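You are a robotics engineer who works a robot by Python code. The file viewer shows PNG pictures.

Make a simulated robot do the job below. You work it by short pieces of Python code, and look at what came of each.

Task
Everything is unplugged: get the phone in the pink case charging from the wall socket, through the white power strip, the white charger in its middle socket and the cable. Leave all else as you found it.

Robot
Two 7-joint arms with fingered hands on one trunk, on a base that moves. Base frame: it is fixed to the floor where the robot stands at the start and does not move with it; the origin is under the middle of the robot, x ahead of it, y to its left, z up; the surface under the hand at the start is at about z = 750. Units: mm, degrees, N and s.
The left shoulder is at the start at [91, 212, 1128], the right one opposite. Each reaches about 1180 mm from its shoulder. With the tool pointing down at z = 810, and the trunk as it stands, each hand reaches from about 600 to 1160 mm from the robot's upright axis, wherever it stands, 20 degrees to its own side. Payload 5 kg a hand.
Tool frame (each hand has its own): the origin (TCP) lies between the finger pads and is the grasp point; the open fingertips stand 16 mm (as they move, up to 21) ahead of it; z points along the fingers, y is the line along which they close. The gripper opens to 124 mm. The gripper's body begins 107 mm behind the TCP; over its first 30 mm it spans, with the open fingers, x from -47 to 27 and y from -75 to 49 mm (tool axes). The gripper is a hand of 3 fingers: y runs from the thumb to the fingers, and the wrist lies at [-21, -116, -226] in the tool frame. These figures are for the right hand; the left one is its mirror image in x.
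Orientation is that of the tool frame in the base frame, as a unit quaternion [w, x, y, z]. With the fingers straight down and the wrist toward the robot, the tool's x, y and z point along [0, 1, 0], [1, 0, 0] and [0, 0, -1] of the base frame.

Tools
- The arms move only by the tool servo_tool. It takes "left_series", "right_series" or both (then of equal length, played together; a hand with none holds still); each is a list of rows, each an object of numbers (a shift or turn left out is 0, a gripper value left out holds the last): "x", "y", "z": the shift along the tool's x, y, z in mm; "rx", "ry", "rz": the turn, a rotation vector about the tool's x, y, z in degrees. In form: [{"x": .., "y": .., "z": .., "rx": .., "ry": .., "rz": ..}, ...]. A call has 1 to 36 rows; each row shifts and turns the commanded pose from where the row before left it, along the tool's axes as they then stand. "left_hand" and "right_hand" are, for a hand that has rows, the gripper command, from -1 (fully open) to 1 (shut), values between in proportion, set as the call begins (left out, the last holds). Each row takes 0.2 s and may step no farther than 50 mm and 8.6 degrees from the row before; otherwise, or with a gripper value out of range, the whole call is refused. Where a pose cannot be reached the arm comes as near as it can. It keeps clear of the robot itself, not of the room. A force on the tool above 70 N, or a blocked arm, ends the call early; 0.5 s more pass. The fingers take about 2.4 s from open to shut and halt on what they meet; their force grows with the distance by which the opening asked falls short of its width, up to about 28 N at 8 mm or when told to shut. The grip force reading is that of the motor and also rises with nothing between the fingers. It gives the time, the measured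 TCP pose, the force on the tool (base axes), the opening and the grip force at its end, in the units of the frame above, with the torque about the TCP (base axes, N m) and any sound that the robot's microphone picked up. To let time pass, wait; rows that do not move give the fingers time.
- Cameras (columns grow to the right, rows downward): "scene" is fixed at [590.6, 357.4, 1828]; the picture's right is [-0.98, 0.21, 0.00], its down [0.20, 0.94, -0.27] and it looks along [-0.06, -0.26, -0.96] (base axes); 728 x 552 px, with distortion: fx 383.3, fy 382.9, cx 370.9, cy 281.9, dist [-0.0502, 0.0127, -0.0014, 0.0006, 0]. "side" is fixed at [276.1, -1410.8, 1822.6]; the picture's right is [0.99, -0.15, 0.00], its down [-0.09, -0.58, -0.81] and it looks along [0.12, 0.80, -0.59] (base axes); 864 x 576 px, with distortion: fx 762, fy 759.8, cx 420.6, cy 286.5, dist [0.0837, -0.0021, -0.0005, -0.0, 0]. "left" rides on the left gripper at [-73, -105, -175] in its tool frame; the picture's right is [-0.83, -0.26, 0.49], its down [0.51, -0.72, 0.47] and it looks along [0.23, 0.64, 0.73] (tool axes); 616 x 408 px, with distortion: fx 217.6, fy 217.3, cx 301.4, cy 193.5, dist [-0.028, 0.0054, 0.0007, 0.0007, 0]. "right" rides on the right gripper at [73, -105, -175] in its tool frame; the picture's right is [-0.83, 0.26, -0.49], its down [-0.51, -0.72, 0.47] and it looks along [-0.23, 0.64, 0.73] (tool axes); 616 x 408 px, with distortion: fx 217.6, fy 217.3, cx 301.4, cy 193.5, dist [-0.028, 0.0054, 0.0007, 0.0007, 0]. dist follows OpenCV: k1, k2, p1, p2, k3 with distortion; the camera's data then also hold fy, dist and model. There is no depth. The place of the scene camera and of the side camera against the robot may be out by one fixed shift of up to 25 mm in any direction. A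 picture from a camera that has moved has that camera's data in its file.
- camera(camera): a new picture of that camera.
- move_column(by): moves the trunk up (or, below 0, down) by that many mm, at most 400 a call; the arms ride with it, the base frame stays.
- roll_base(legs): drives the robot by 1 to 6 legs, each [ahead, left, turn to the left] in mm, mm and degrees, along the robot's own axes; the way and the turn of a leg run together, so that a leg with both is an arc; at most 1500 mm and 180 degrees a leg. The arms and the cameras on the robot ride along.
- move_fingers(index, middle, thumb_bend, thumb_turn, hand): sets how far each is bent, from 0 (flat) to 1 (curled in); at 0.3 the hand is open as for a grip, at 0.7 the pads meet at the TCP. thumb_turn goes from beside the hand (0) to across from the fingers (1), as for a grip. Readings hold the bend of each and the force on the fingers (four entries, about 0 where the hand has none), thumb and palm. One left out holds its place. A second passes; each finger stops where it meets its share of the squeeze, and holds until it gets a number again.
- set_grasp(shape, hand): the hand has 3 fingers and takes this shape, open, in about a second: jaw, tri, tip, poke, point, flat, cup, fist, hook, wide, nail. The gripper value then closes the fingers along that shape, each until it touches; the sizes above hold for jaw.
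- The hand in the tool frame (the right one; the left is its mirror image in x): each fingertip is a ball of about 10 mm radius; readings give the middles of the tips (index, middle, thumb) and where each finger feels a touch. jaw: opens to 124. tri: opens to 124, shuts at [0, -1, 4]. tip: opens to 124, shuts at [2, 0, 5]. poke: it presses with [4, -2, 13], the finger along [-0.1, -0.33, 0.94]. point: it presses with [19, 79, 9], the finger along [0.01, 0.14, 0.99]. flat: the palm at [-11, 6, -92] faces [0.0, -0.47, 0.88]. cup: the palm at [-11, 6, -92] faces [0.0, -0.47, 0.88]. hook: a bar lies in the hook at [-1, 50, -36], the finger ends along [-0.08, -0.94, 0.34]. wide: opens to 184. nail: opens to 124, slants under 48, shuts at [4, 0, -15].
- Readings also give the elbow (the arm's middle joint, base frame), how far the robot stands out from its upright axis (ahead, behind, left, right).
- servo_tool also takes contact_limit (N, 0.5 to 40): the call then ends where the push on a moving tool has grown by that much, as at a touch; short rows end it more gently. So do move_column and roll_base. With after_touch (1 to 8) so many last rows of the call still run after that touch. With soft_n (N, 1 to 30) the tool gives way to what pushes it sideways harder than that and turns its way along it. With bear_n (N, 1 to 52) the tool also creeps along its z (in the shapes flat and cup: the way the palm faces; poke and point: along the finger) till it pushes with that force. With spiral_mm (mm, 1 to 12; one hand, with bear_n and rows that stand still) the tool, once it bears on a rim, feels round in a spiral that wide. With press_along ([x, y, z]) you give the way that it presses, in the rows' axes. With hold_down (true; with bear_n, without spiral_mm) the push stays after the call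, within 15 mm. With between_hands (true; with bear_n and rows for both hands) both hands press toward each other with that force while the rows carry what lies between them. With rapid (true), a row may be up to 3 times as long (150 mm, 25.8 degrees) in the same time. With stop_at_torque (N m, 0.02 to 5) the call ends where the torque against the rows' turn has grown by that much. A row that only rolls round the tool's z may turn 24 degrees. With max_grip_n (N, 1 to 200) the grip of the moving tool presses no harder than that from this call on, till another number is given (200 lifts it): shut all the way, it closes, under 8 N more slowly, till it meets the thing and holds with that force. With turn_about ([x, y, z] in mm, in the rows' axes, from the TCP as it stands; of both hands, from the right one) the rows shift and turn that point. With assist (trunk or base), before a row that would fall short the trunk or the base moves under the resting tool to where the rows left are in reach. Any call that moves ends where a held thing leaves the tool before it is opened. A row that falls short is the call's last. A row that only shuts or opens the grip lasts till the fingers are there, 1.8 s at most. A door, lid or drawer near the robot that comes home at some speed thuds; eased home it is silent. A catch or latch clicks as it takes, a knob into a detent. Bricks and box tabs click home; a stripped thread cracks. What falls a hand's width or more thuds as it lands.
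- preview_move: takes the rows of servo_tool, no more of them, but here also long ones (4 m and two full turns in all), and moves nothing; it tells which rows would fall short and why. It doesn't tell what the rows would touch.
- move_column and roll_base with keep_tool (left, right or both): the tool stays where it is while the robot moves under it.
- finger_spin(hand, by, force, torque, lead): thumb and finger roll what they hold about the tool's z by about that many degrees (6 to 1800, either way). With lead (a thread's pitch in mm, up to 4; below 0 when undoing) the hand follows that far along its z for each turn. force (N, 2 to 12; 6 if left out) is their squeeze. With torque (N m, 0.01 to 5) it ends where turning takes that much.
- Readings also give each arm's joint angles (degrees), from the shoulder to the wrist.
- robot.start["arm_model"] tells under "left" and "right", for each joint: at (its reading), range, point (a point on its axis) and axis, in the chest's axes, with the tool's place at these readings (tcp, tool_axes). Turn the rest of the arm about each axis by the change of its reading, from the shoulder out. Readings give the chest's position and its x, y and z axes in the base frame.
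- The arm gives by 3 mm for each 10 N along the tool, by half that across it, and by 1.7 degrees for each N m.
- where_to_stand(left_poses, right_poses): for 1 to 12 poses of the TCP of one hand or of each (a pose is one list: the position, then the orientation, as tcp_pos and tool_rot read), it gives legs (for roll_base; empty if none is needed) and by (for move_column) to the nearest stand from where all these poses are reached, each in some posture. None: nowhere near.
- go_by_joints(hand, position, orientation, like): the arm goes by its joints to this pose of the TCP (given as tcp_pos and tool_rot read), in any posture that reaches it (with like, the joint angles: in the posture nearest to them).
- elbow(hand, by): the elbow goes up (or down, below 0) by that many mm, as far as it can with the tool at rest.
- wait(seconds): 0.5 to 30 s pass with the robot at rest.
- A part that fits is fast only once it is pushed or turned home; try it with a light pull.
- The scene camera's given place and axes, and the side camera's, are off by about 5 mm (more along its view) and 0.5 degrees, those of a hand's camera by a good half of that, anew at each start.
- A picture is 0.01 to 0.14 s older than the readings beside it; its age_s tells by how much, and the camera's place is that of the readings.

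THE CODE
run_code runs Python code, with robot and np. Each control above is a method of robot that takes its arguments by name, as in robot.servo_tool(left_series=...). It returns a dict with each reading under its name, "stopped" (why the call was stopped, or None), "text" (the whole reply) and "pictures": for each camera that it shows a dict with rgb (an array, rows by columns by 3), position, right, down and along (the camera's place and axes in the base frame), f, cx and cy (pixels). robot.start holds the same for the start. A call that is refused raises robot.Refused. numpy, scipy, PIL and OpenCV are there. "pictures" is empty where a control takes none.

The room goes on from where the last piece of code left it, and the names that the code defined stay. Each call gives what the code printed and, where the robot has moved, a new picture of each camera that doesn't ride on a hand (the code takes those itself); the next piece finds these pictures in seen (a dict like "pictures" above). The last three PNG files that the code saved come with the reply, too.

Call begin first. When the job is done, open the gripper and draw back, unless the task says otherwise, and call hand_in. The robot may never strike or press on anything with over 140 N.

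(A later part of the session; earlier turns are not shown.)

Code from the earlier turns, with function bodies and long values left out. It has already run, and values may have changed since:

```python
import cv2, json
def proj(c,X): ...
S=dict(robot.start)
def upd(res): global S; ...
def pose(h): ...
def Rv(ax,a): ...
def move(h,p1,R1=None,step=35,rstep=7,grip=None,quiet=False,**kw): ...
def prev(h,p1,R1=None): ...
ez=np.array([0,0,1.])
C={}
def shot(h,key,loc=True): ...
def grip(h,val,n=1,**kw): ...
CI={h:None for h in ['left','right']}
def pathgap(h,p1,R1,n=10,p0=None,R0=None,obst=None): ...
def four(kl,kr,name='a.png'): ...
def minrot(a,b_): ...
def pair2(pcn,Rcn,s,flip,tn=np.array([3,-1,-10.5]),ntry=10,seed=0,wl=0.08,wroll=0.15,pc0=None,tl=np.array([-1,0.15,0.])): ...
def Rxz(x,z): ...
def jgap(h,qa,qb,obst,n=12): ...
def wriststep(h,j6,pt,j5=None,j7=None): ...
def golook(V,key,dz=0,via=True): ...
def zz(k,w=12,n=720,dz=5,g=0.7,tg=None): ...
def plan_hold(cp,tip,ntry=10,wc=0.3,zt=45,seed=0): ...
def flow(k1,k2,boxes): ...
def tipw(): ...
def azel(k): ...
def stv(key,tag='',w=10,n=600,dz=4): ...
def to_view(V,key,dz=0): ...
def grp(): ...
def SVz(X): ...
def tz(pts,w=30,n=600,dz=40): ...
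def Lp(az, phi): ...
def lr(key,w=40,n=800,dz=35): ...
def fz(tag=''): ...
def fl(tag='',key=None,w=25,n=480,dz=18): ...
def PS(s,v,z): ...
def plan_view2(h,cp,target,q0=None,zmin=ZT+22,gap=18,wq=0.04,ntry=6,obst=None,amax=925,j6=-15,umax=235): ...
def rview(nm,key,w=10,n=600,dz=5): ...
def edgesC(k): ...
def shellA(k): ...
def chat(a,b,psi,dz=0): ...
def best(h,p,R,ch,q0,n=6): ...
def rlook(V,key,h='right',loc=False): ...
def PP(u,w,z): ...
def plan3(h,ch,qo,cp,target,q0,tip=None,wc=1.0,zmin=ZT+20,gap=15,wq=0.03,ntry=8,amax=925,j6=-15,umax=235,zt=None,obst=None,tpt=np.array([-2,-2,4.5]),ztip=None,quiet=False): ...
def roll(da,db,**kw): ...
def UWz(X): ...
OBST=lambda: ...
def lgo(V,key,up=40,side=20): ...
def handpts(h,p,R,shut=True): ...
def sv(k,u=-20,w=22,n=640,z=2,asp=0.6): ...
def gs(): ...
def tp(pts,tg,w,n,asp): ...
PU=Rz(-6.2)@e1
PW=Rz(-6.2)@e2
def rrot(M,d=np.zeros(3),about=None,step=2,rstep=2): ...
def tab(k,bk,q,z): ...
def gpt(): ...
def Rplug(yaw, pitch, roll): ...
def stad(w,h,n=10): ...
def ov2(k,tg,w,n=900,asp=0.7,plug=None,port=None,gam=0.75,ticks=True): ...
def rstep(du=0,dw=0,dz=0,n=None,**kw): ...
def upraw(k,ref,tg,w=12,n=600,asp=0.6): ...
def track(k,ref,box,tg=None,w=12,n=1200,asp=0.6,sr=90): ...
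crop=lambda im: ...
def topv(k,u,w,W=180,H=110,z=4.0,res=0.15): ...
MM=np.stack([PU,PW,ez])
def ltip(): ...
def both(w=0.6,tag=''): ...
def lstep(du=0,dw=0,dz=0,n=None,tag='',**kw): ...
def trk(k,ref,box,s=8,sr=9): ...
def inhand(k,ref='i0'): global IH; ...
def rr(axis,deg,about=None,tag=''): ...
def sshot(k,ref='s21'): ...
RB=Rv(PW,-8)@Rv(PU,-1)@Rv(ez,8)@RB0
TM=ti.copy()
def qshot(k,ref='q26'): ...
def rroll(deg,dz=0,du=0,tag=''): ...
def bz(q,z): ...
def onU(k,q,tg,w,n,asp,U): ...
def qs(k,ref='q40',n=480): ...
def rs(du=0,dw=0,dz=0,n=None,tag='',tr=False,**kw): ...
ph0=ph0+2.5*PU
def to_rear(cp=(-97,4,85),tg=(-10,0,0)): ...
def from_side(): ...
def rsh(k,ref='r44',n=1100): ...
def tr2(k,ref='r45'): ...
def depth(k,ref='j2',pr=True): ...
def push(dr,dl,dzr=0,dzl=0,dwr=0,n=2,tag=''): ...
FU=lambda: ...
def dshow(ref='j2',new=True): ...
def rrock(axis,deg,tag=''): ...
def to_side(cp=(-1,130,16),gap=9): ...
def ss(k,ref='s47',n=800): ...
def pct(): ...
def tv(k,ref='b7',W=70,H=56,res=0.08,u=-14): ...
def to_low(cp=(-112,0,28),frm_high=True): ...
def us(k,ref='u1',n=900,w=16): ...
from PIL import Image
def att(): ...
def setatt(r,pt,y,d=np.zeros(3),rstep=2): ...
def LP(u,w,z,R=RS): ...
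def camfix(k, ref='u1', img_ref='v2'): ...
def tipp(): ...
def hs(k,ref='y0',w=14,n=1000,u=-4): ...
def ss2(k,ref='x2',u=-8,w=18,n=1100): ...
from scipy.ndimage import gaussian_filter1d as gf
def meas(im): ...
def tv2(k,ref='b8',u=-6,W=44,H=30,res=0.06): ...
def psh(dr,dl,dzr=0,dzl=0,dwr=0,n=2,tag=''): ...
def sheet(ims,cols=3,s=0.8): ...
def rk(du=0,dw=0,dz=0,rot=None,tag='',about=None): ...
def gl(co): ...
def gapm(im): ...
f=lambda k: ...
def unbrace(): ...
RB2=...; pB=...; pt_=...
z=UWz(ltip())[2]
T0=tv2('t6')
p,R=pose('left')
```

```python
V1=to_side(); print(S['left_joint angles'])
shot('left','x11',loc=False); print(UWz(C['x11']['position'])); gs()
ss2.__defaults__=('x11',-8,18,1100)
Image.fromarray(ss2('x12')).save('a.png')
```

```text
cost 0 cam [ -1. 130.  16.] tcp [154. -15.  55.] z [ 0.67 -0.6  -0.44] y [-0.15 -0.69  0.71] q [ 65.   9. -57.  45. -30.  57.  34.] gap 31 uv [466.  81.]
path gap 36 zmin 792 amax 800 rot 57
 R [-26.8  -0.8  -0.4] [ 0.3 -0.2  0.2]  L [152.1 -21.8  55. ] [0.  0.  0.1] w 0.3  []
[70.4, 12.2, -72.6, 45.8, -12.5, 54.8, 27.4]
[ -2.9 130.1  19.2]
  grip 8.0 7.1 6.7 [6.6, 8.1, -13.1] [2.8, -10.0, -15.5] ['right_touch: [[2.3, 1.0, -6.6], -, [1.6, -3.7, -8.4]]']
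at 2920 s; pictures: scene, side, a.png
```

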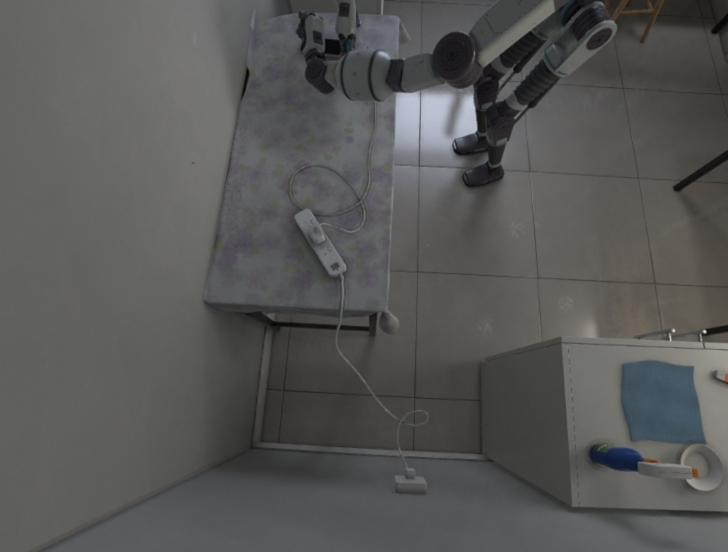

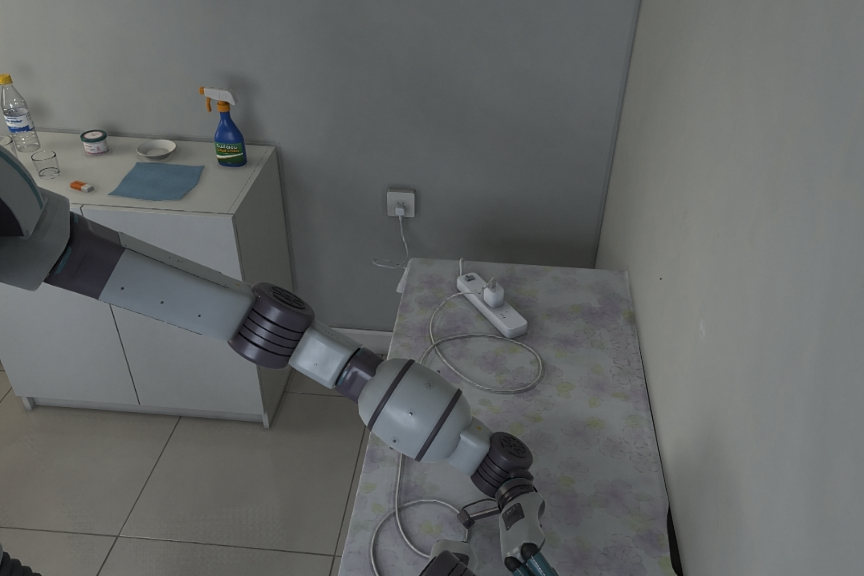

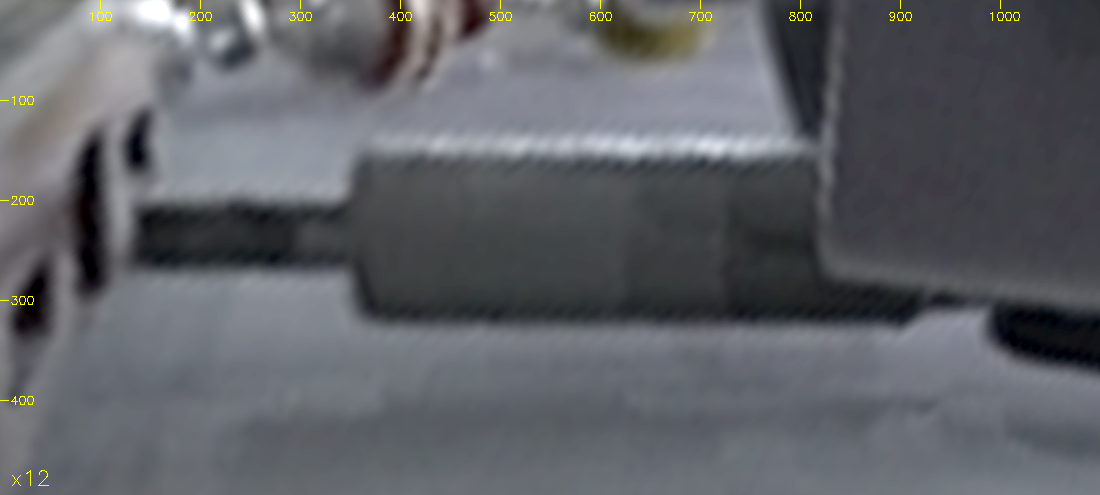

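```python
rs(-5,0,3,n=4)
grip('right',1,n=4,max_grip_n=16); both(); gs()
from_side()
p,R=pose('left'); move('left',p+25*ez+20*PW-10*PU,R,step=15,quiet=True)
```

```text
 R [-31.    0.1   3.6] [0.4 0.4 0.2]  L [152.1 -21.8  55. ] [0.1 0.2 0.2] w 0.3  []
 R [-31.1   0.2   3.7] [-0.7  0.2  0.2]  L [152.1 -21.8  55. ] [-0.   0.   0.1] w 0.3  []
  grip 8.1 7.3 7.4 [6.6, 8.1, -13.1] [2.8, -10.0, -15.5] ['right_touch: [[1.7, 1.2, -6.9], -, [0.8, -2.7, -7.7]]']
at 2929 s; pictures: scene, side
```

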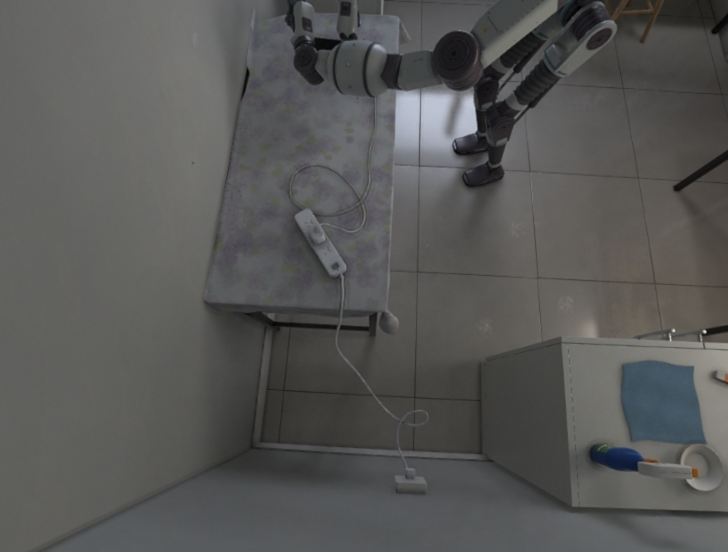

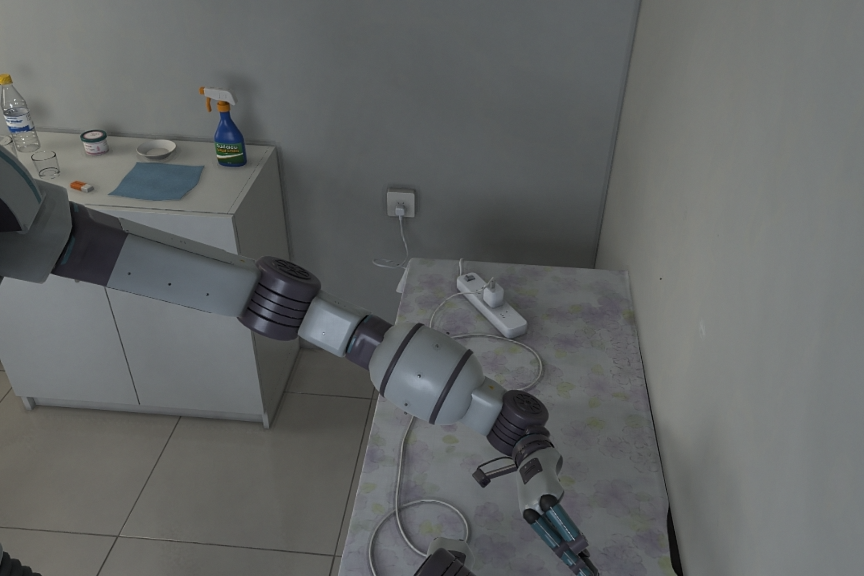

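```python
res=upd(robot.roll_base(legs=[[43,-12,0]],keep_tool='both')); print(res['stopped']); both(); att(); gs()
print(S['robot x, y, heading'],S['left_joint angles'],S['right_joint angles'])
V2=to_rear(cp=(-88,0,88))
shot('left','y5',loc=False); print(UWz(C['y5']['position']))
Image.fromarray(ov2('y5',PP(-5,0,0),26,n=1100,asp=0.7,gam=0.6)).save('a.png')
Image.fromarray(topv('y5',60,0,W=220,H=120,z=4,res=0.2)).save('b.png')
```

```text
None
 R [-32.    0.1   2.5] [-0.4 -0.1 -0.1]  L [172.2   6.7 124.9] [ 0.4  0.2 -0.1] w 0.3  []
   hand roll 0.3 pitch(down) 2.9 yaw 2.1
  grip 8.5 7.6 7.5 [6.6, 8.1, -13.1] [2.8, -10.0, -15.5] ['right_touch: [[3.3, 0.2, -7.3], -, [0.4, -3.0, -7.9]]']
[-207.0, -693.5, -0.3] [71.5, 21.9, -72.2, 63.0, -13.4, 47.2, 33.0] [62.7, 46.2, -69.8, 102.5, 70.6, -46.6, -19.4]
   cost 0 cam [-88.   0.  88.] tcp [ 98. 101.  49.] z [ 0.7   0.16 -0.7 ] y [ 0.71 -0.01  0.71] q [ 30.  12. -35.  97. -40. -28.  48.] gap 12 uv [506. 334.]
path gap 20 zmin 813 amax 795 rot 76
 R [-32.    0.1   2.5] [0.  0.3 0.1]  L [105.8  96.4  49.7] [-0.2  0.2 -0. ] w 0.3  []
[-88.4  -0.9  89.4]
at 2940 s; pictures: scene, side, a.png, b.png
```

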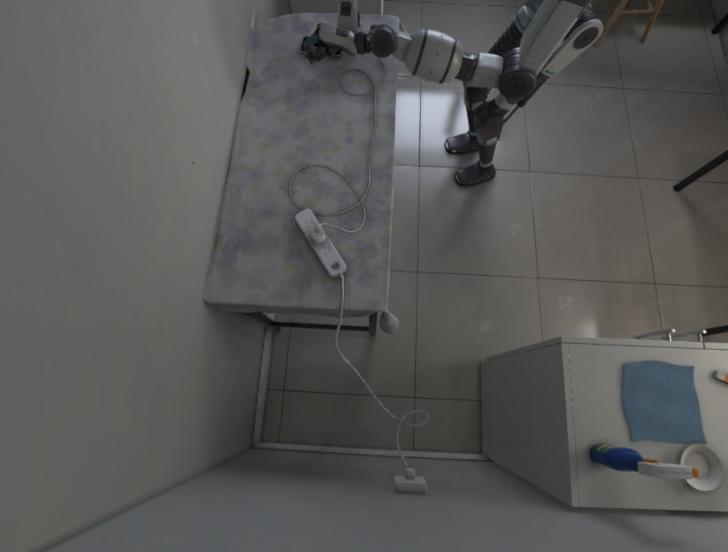

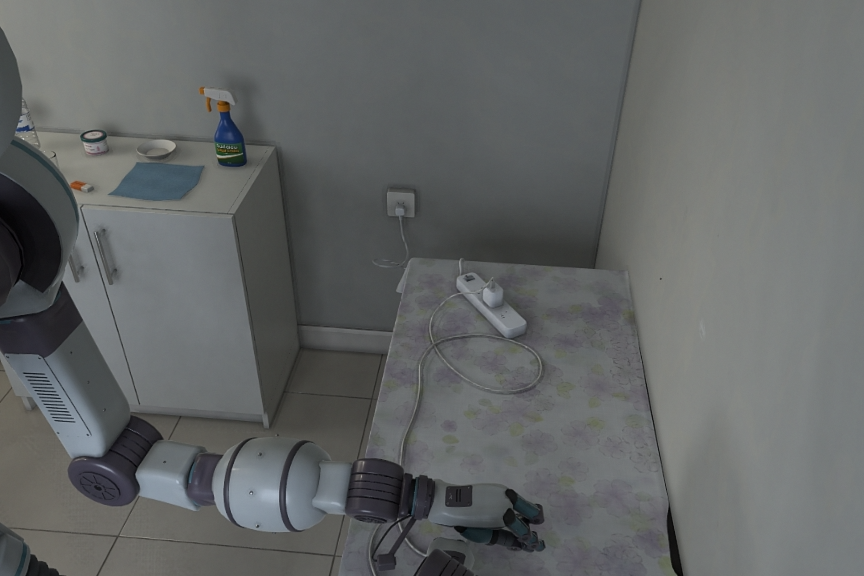

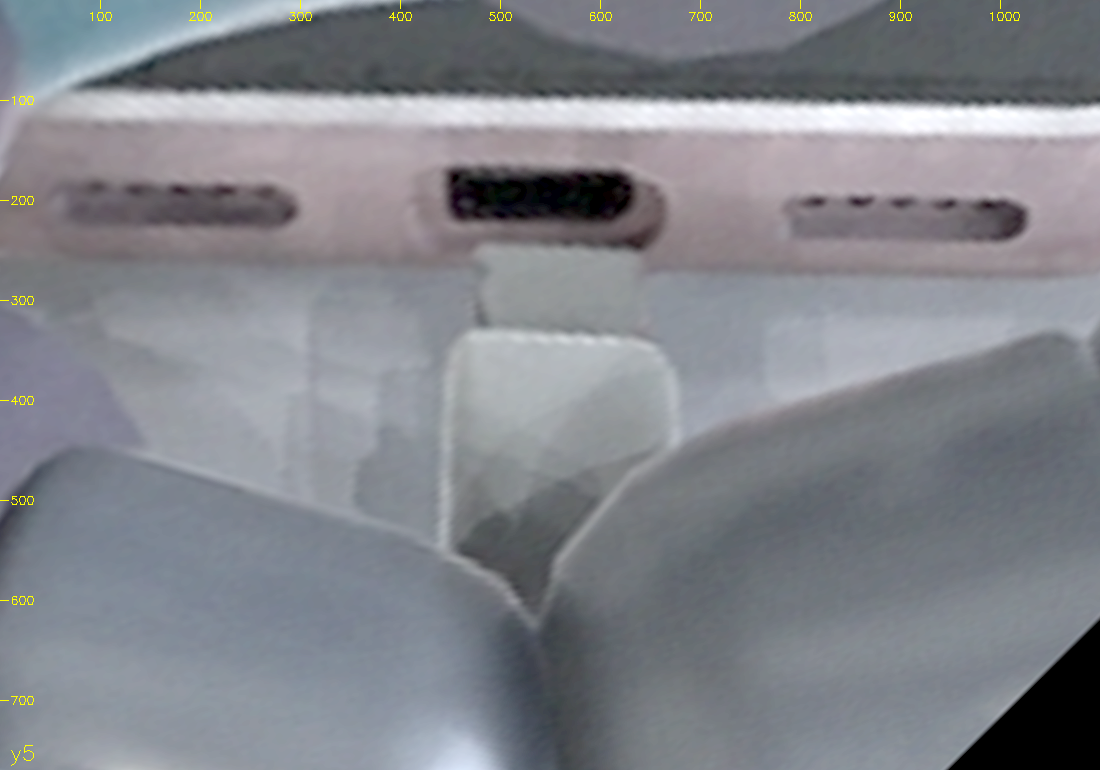

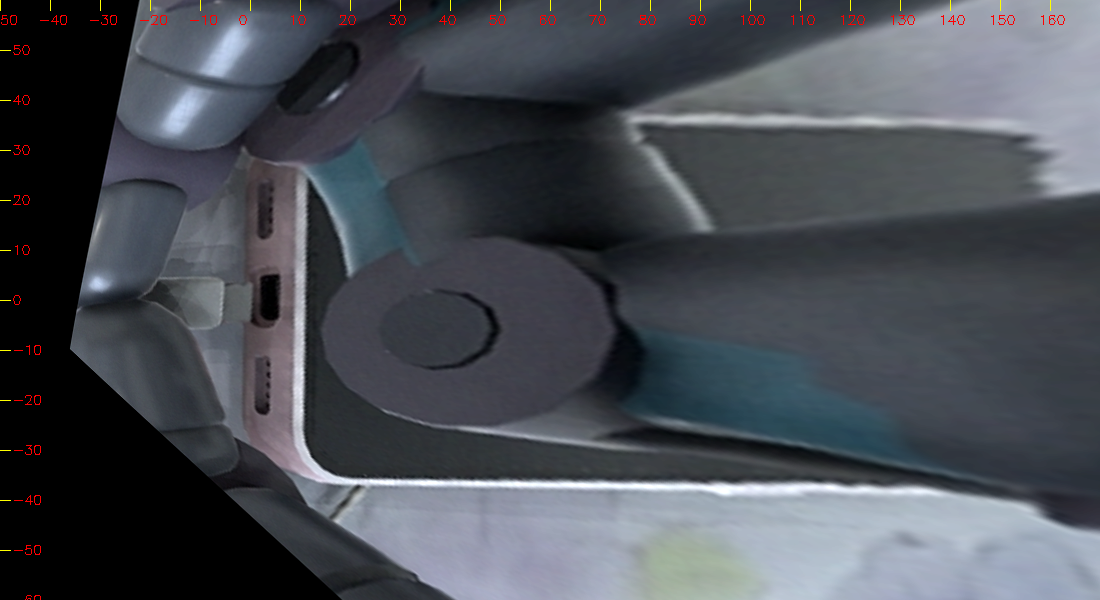

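```python
p,R=pose('right'); TP=R.T@(pct()+28*PU+0.8*ez-p)
rrot(Rv(ez,-0.7)@Rv(PU,-1.2),d=0.8*PW+3.5*PU-3.1*ez,about=tipp(),step=1.2,rstep=1); both(); att(); gs()
hs.__defaults__=('y5',14,1000,-2)
Image.fromarray(hs('y6')).save('a.png')
```

```text
R [-27.9   0.3  -0.4] [-0.   0.1  0. ]  L [105.9  96.3  49.7] [0.2 0.2 0. ] w 0.3  []
   hand roll -0.7 pitch(down) 2.7 yaw 1.6
  grip 8.7 8.0 7.3 [6.6, 8.1, -13.1] [2.8, -10.0, -15.5] ['right_touch: [[2.5, 1.8, -7.3], -, [1.5, -3.1, -7.1]]']
at 2944 s; pictures: scene, side, a.png
```

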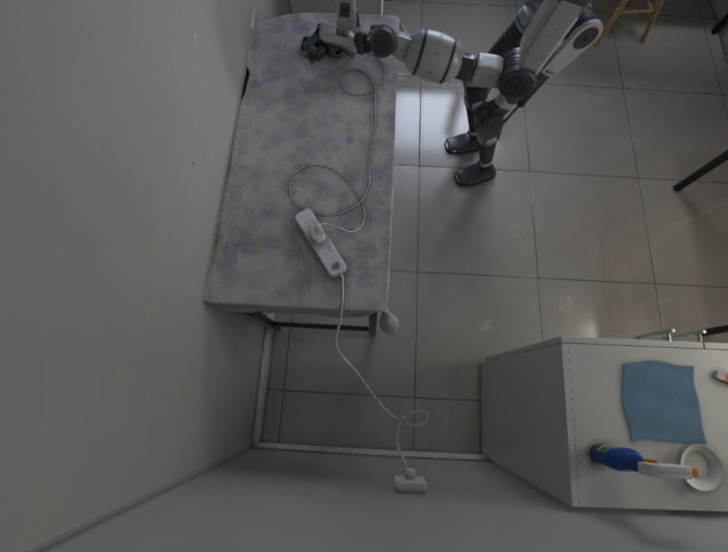

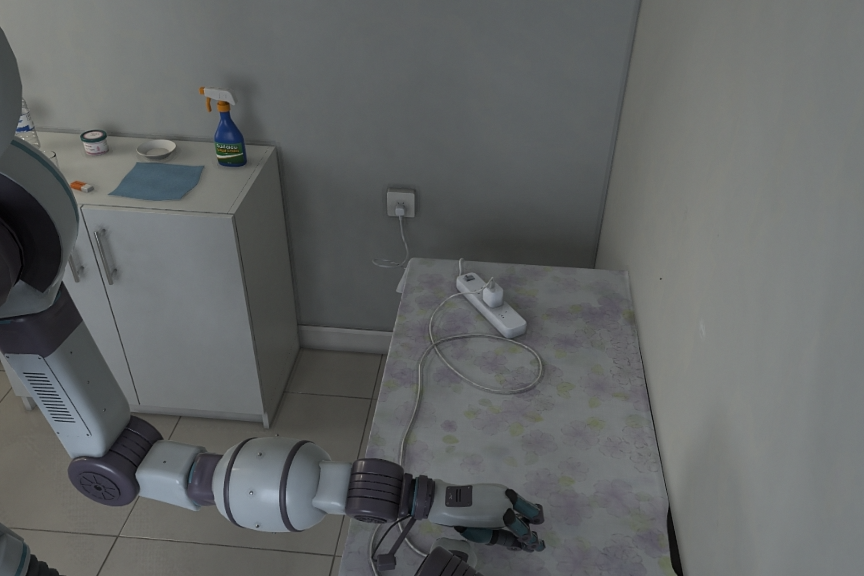

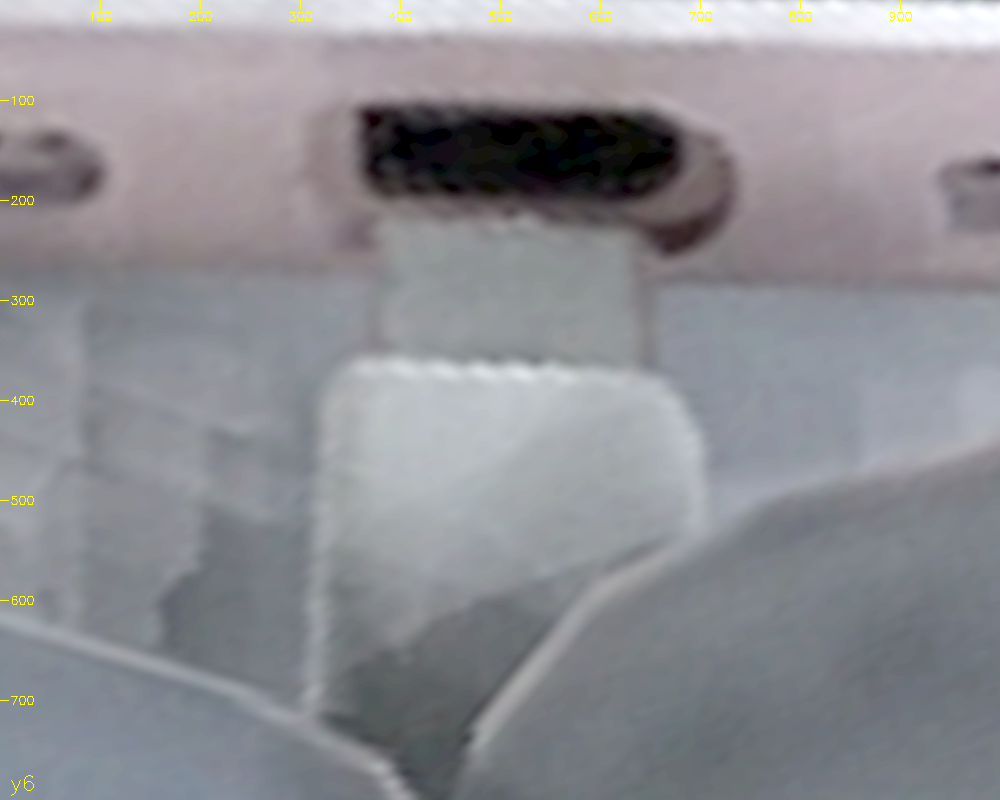

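```python
def rect(k,u0,u1,w0_,w1_,z,res=0.05):
    c=C[k]; us_=np.arange(u0,u1,res); ws_=np.arange(w0_,w1_,res); gu,gw=np.meshgrid(us_,ws_)
    P=ph0+gu[...,None]*PU+gw[...,None]*PW+z*ez; uv=proj(c,P.reshape(-1,3)).reshape(len(ws_),len(us_),2).astype(np.float32)
    return cv2.remap(c['rgb'].astype(np.float32).mean(2),uv[...,0],uv[...,1],cv2.INTER_CUBIC),us_,ws_
def edge(k,u0,u1,w0_,w1_,z,axis,sign):
    g,us_,ws_=rect(k,u0,u1,w0_,w1_,z)
    if axis=='u':
        d=np.gradient(gf(g,3,axis=1),axis=1)*sign; pos=us_[np.argmax(d,1)]; t=ws_
    else:
        d=np.gradient(gf(g,3,axis=0),axis=0)*sign; pos=ws_[np.argmax(d,0)]; t=us_
    m=np.ones(len(t),bool)
    for _ in range(3):
        co=np.polyfit(t[m],pos[m],1); r=pos-np.polyval(co,t); m=np.abs(r)<max(0.12,2*np.std(r[m]))
    return round(float(np.degrees(np.arctan(co[0]))*(1 if axis=='w' else -1)),2),round(float(np.polyval(co,t.mean())),2),round(float(r[m].std()),2)
Image.fromarray(topv('y6',-5,0,W=50,H=44,z=2.0,res=0.05)).save('a.png')
```

```text
at 2944 s; pictures: a.png
```

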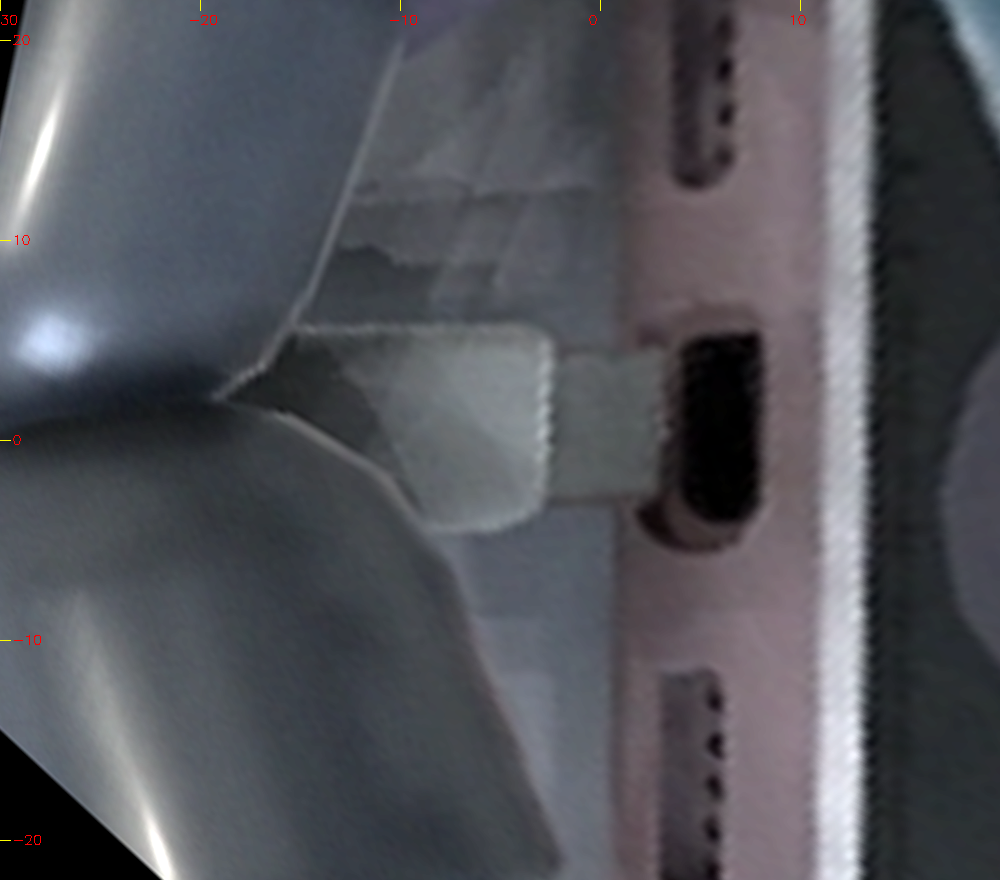

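```python
for i in range(3):
    hs('y7')
    print('rim',edge('y7',12.3,15,-20,20,2,'u',-1),'left',edge('y7',-14.5,-4.5,4.8,6.8,2,'w',-1),'front',edge('y7',-3.2,-1.5,-1.9,3.3,2,'u',-1),'right',edge('y7',-9,-5.5,-5.6,-3.8,2,'w',1),'port',edge('y7',7,9,-2.2,4,2,'u',1))
```

```text
rim (-0.97, 13.33, 0.05) left (-0.24, 5.81, 0.04) front (-1.78, -2.56, 0.04) right (2.86, -4.67, 0.04) port (-2.47, 8.08, 0.04)
rim (-0.95, 13.32, 0.05) left (-0.2, 5.82, 0.04) front (-1.62, -2.56, 0.04) right (3.72, -4.67, 0.03) port (-2.52, 8.07, 0.04)
rim (-0.94, 13.31, 0.05) left (-0.28, 5.81, 0.04) front (-2.38, -2.54, 0.04) right (2.99, -4.66, 0.04) port (-2.79, 8.07, 0.05)
at 2949 s; pictures: none, as the robot has not moved
```

```python
p,R=pose('left'); move('left',p+35*PW+10*PU+30*ez,R,step=15,quiet=True)
V1=to_side(cp=(2,130,16))
shot('left','x13',loc=False); print(UWz(C['x13']['position'])); gs()
ss2.__defaults__=('x13',-6,18,1100)
a=ss2('x14'); Image.fromarray(a).save('a.png')
```

```text
cost 0 cam [  2. 130.  16.] tcp [145. -26.  58.] z [ 0.57 -0.7  -0.43] y [-0.16 -0.6   0.78] q [ 62.  13. -58.  52. -28.  60.  39.] gap 32 uv [478. 117.]
path gap 23 zmin 798 amax 790 rot 79
 R [-27.9   0.3  -0.4] [0.1 0.1 0.2]  L [142.5 -34.4  58.6] [-0.  -0.1  0.1] w 0.3  []
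[ -0.4 127.5  18.2]
  grip 9.0 8.1 6.7 [6.6, 8.1, -13.1] [2.8, -10.0, -15.5] ['right_touch: [[1.4, 1.5, -6.9], -, [0.8, -3.0, -7.4]]']
at 2960 s; pictures: scene, side, a.png
```

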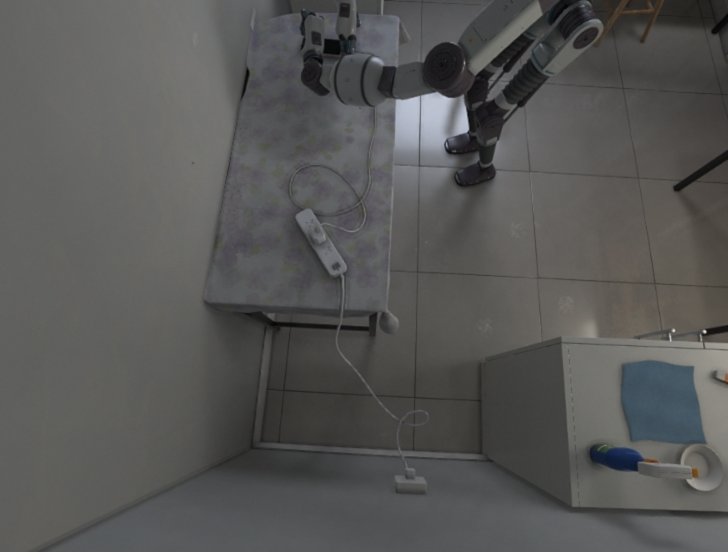

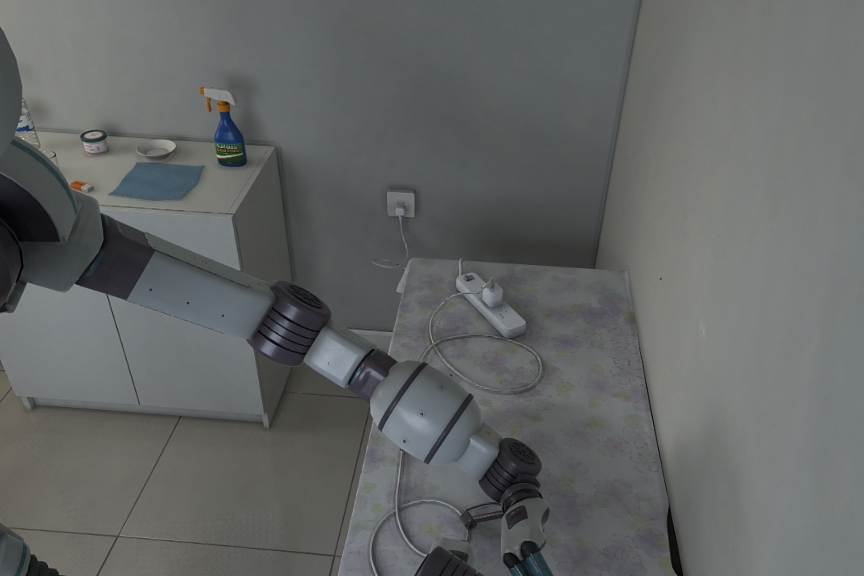

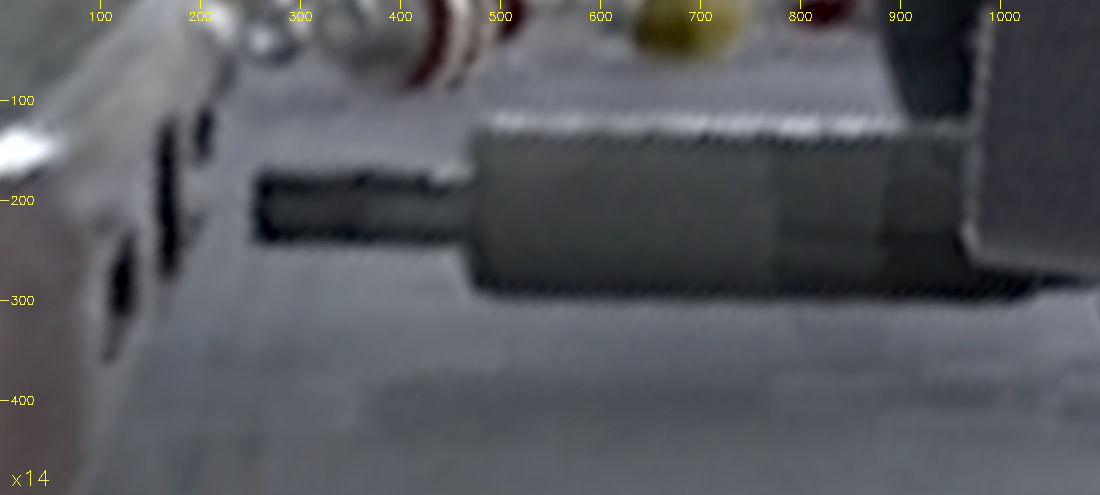

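```python
ims=[]
rrot(Rv(PW,0.8),d=1.2*PU,about=tipp(),step=1,rstep=1); both(); ims.append(ss2('x15'))
rs(1.2,0,0,n=2); ims.append(ss2('x16'))
Image.fromarray(np.vstack(ims)).save('a.png'); gs()
```

```text
R [-27.3   1.6  -0.4] [-0.4 -0.1 -0.2]  L [142.4 -34.4  58.6] [0.  0.2 0.2] w 0.3  []
 R [-25.8   1.8   0.3] [-0.3  0.   0.1]  L [142.3 -34.4  58.6] [-0.  -0.3  0. ] w 0.3  []
  grip 9.0 8.2 7.0 [6.6, 8.1, -13.1] [2.8, -10.0, -15.5] ['right_touch: [[2.3, 1.1, -7.6], -, [1.0, -2.4, -7.4]]']
at 2966 s; pictures: scene, side, a.png
```

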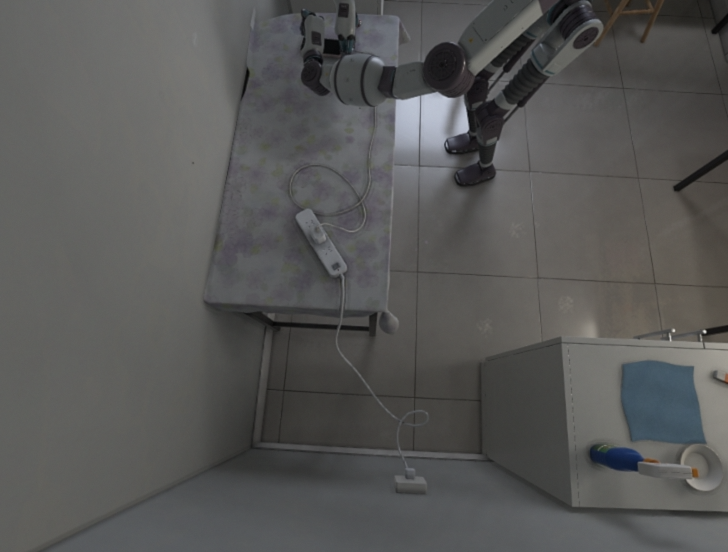

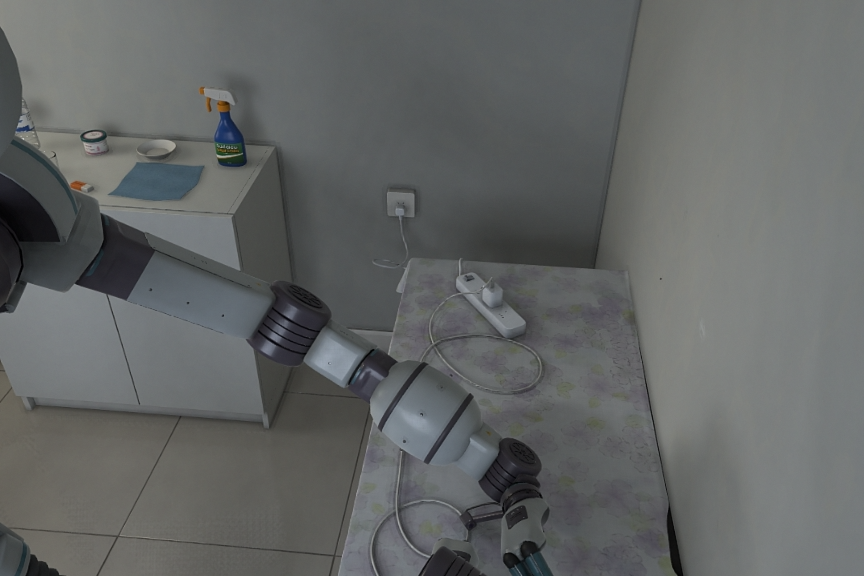

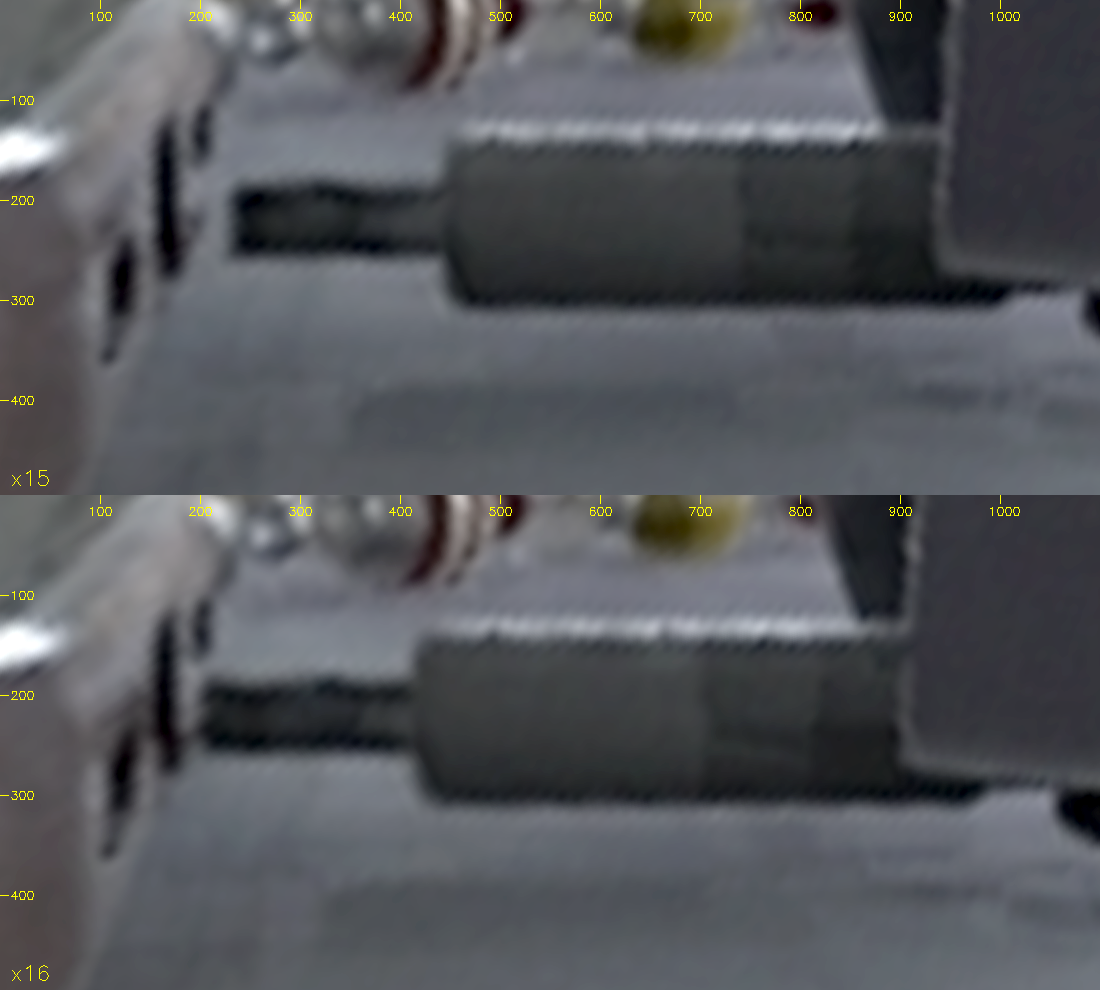

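```python
ims=[]
rs(-1.0,0,0.3,n=1); rs(1.3,0,0,n=2); ims.append(ss2('x17'))
Image.fromarray(np.vstack(ims)).save('a.png'); gs()
```

```text
R [-27.6   2.    0.2] [-0.1  0.1  0.1]  L [141.8 -34.5  58.4] [0.  0.1 0. ] w 0.3  []
 R [-24.9   0.9  -0.3] [-0.3  0.5 -0.4]  L [141.9 -34.6  58.5] [-0.1 -0.2  0.2] w 0.3  []
  grip 9.4 8.3 7.5 [6.6, 8.1, -13.1] [2.8, -10.0, -15.5] ['right_touch: [[2.0, 1.5, -6.8], -, [1.1, -3.3, -7.3]]']
at 2971 s; pictures: scene, side, a.png
```

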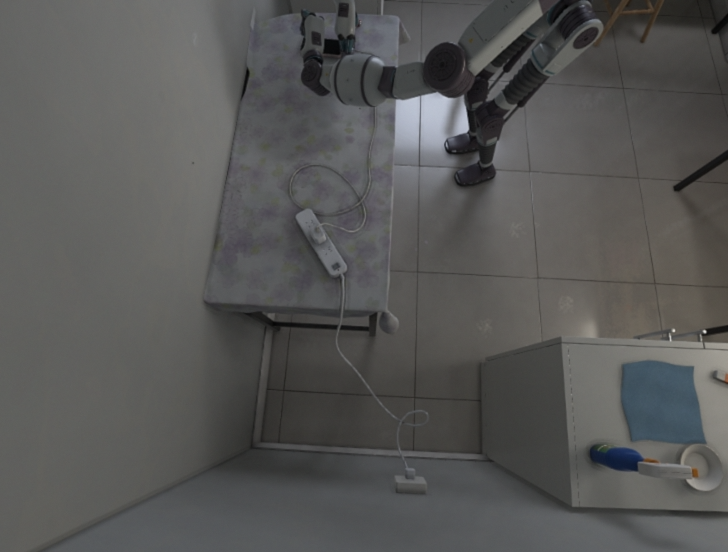

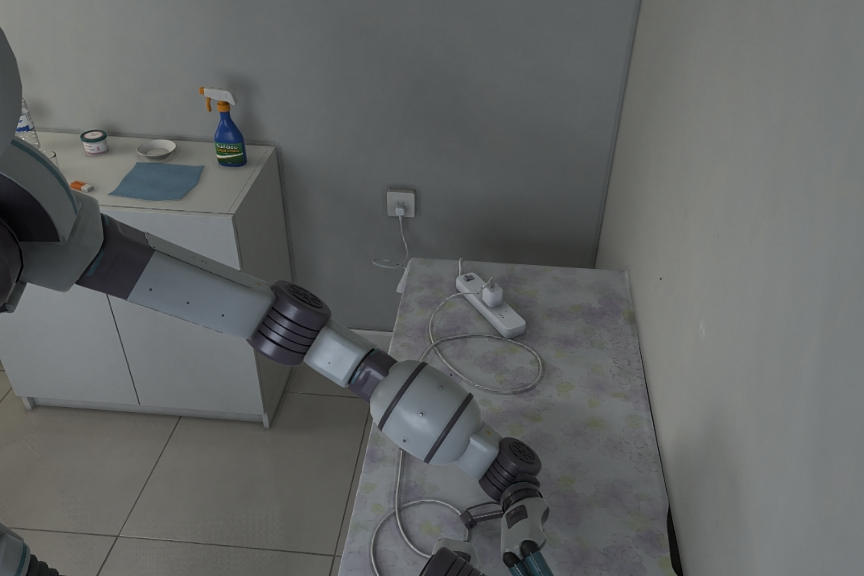

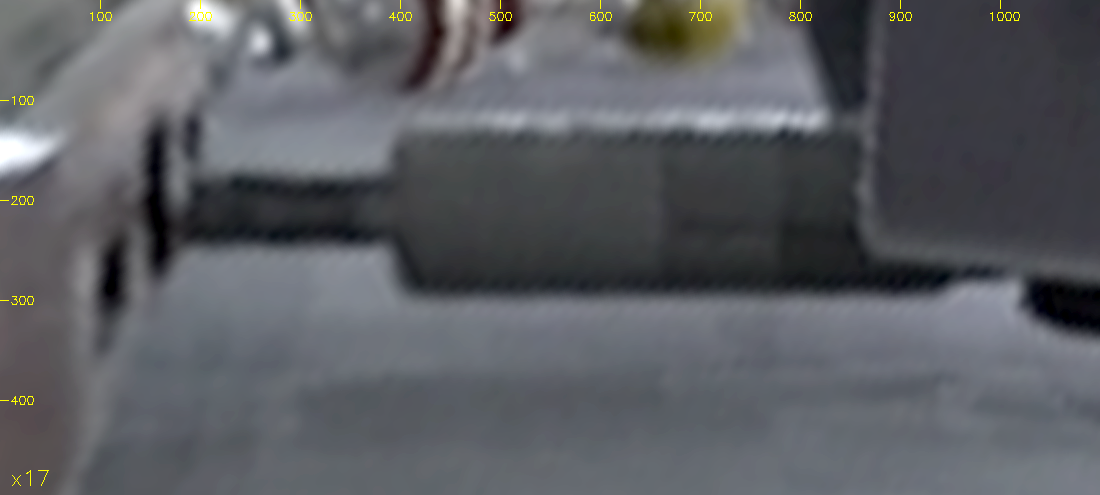

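```python
from_side()
RB2=Rv(PW,9)@RB
pB=PP(175,-4,9)-RB2@TM
res=prev('left',pB+35*ez,RB2); assert 'every row' in res['text']
assert pathgap('left',pB+35*ez,RB2)>10
move('left',pB+35*ez,RB2,step=25,rstep=6,quiet=True); print(S['left_joint angles']); res=prev('left',pB,RB2); assert 'every row' in res['text']
move('left',pB,RB2,step=10); both()
z=UWz(ltip())[2]; assert z<12; lstep(0,0,6.5-z,n=2)
for i in range(10):
    if (MM@np.array(S['left_mean force']))[0]>1.0: break
    lstep(-1.3,0,0,n=1)
shot('left','b11',loc=False); tv2.__defaults__=('b11',-3,44,30,0.06)
T0=tv2('t7'); Image.fromarray(T0).save('a.png'); gs()
```

```text
every row is in reach
left fingertips at the last pose, as now bent (base frame): [[585.0, -855.0, 799.0], [606.0, -847.0, 861.0], [593.0, -840.0, 800.0]]
path gap 42 zmin 783 amax 847 rot 65
[99.8, 1.2, -117.8, 41.7, -31.7, 54.2, 95.0]
every row is in reach
left fingertips at the last pose, as now bent (base frame): [[584.0, -856.0, 765.0], [604.0, -848.0, 828.0], [592.0, -841.0, 767.0]]
left t 2980.2 p [ 587.8 -851.2  771.2] y [-0.22 -0.98  0.01] z [-0.02 -0.01 -1.  ] F [-0.1, 0.0, 1.0] w 0.0 g 9.9 J [96.7, -0.7, -117.7, 37.4, -32.3, 54.5, 92.5] el [304.8, -521.3, 1183.6] stop None
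   err [-1.26 -1.21  0.88] 0.4
 R [-24.9   1.1  -0.2] [-0.3 -0.  -0.5]  L [174.3  -5.1  10. ] [0.4 0.1 0. ] w 0.3  []
 R [-24.9   1.1  -0.2] [-0.1  0.5 -0.2]  L [174.9  -3.9   5.7] [-0.1 -0.2 -0.2] w 0.3  []
 R [-24.9   1.1  -0.2] [-0.1 -0.1 -0.2]  L [174.5  -4.1   6.1] [-0.3  0.5 -0.1] w 0.3  []
 R [-24.9   1.1  -0.2] [ 0.   0.1 -0.5]  L [172.2  -4.8   6.3] [-0.2  0.1 -0.3] w 0.3  []
 R [-24.9   1.1  -0.2] [-0.3  0.2 -0.1]  L [171.5  -2.9   6.5] [ 0.2 -0.1  0.2] w 0.3  []
 R [-24.9   1.1  -0.2] [-0.3  0.3 -0.4]  L [169.4  -2.6   7.8] [ 0.1 -0.2 -0.1] w 0.3  []
 R [-24.8   1.1  -0.2] [ 0.1  0.1 -0.4]  L [168.   -4.2   6.5] [ 0.5 -0.4  0. ] w 0.3  []
 R [-24.9   1.1  -0.2] [-0.4 -0.1 -0.4]  L [167.   -5.3   7. ] [-0.   0.1  0. ] w 0.3  []
 R [-25.    1.1  -0.3] [-0.8  0.  -0. ]  L [166.   -3.5   6.2] [1.7 0.  0.3] w 0.3  []
  grip 9.8 8.5 7.3 [6.6, 8.1, -13.1] [2.8, -10.0, -15.5] ['right_touch: [[2.2, 0.8, -7.0], -, [1.2, -2.9, -6.8]]']
at 2992 s; pictures: scene, side, a.png
```

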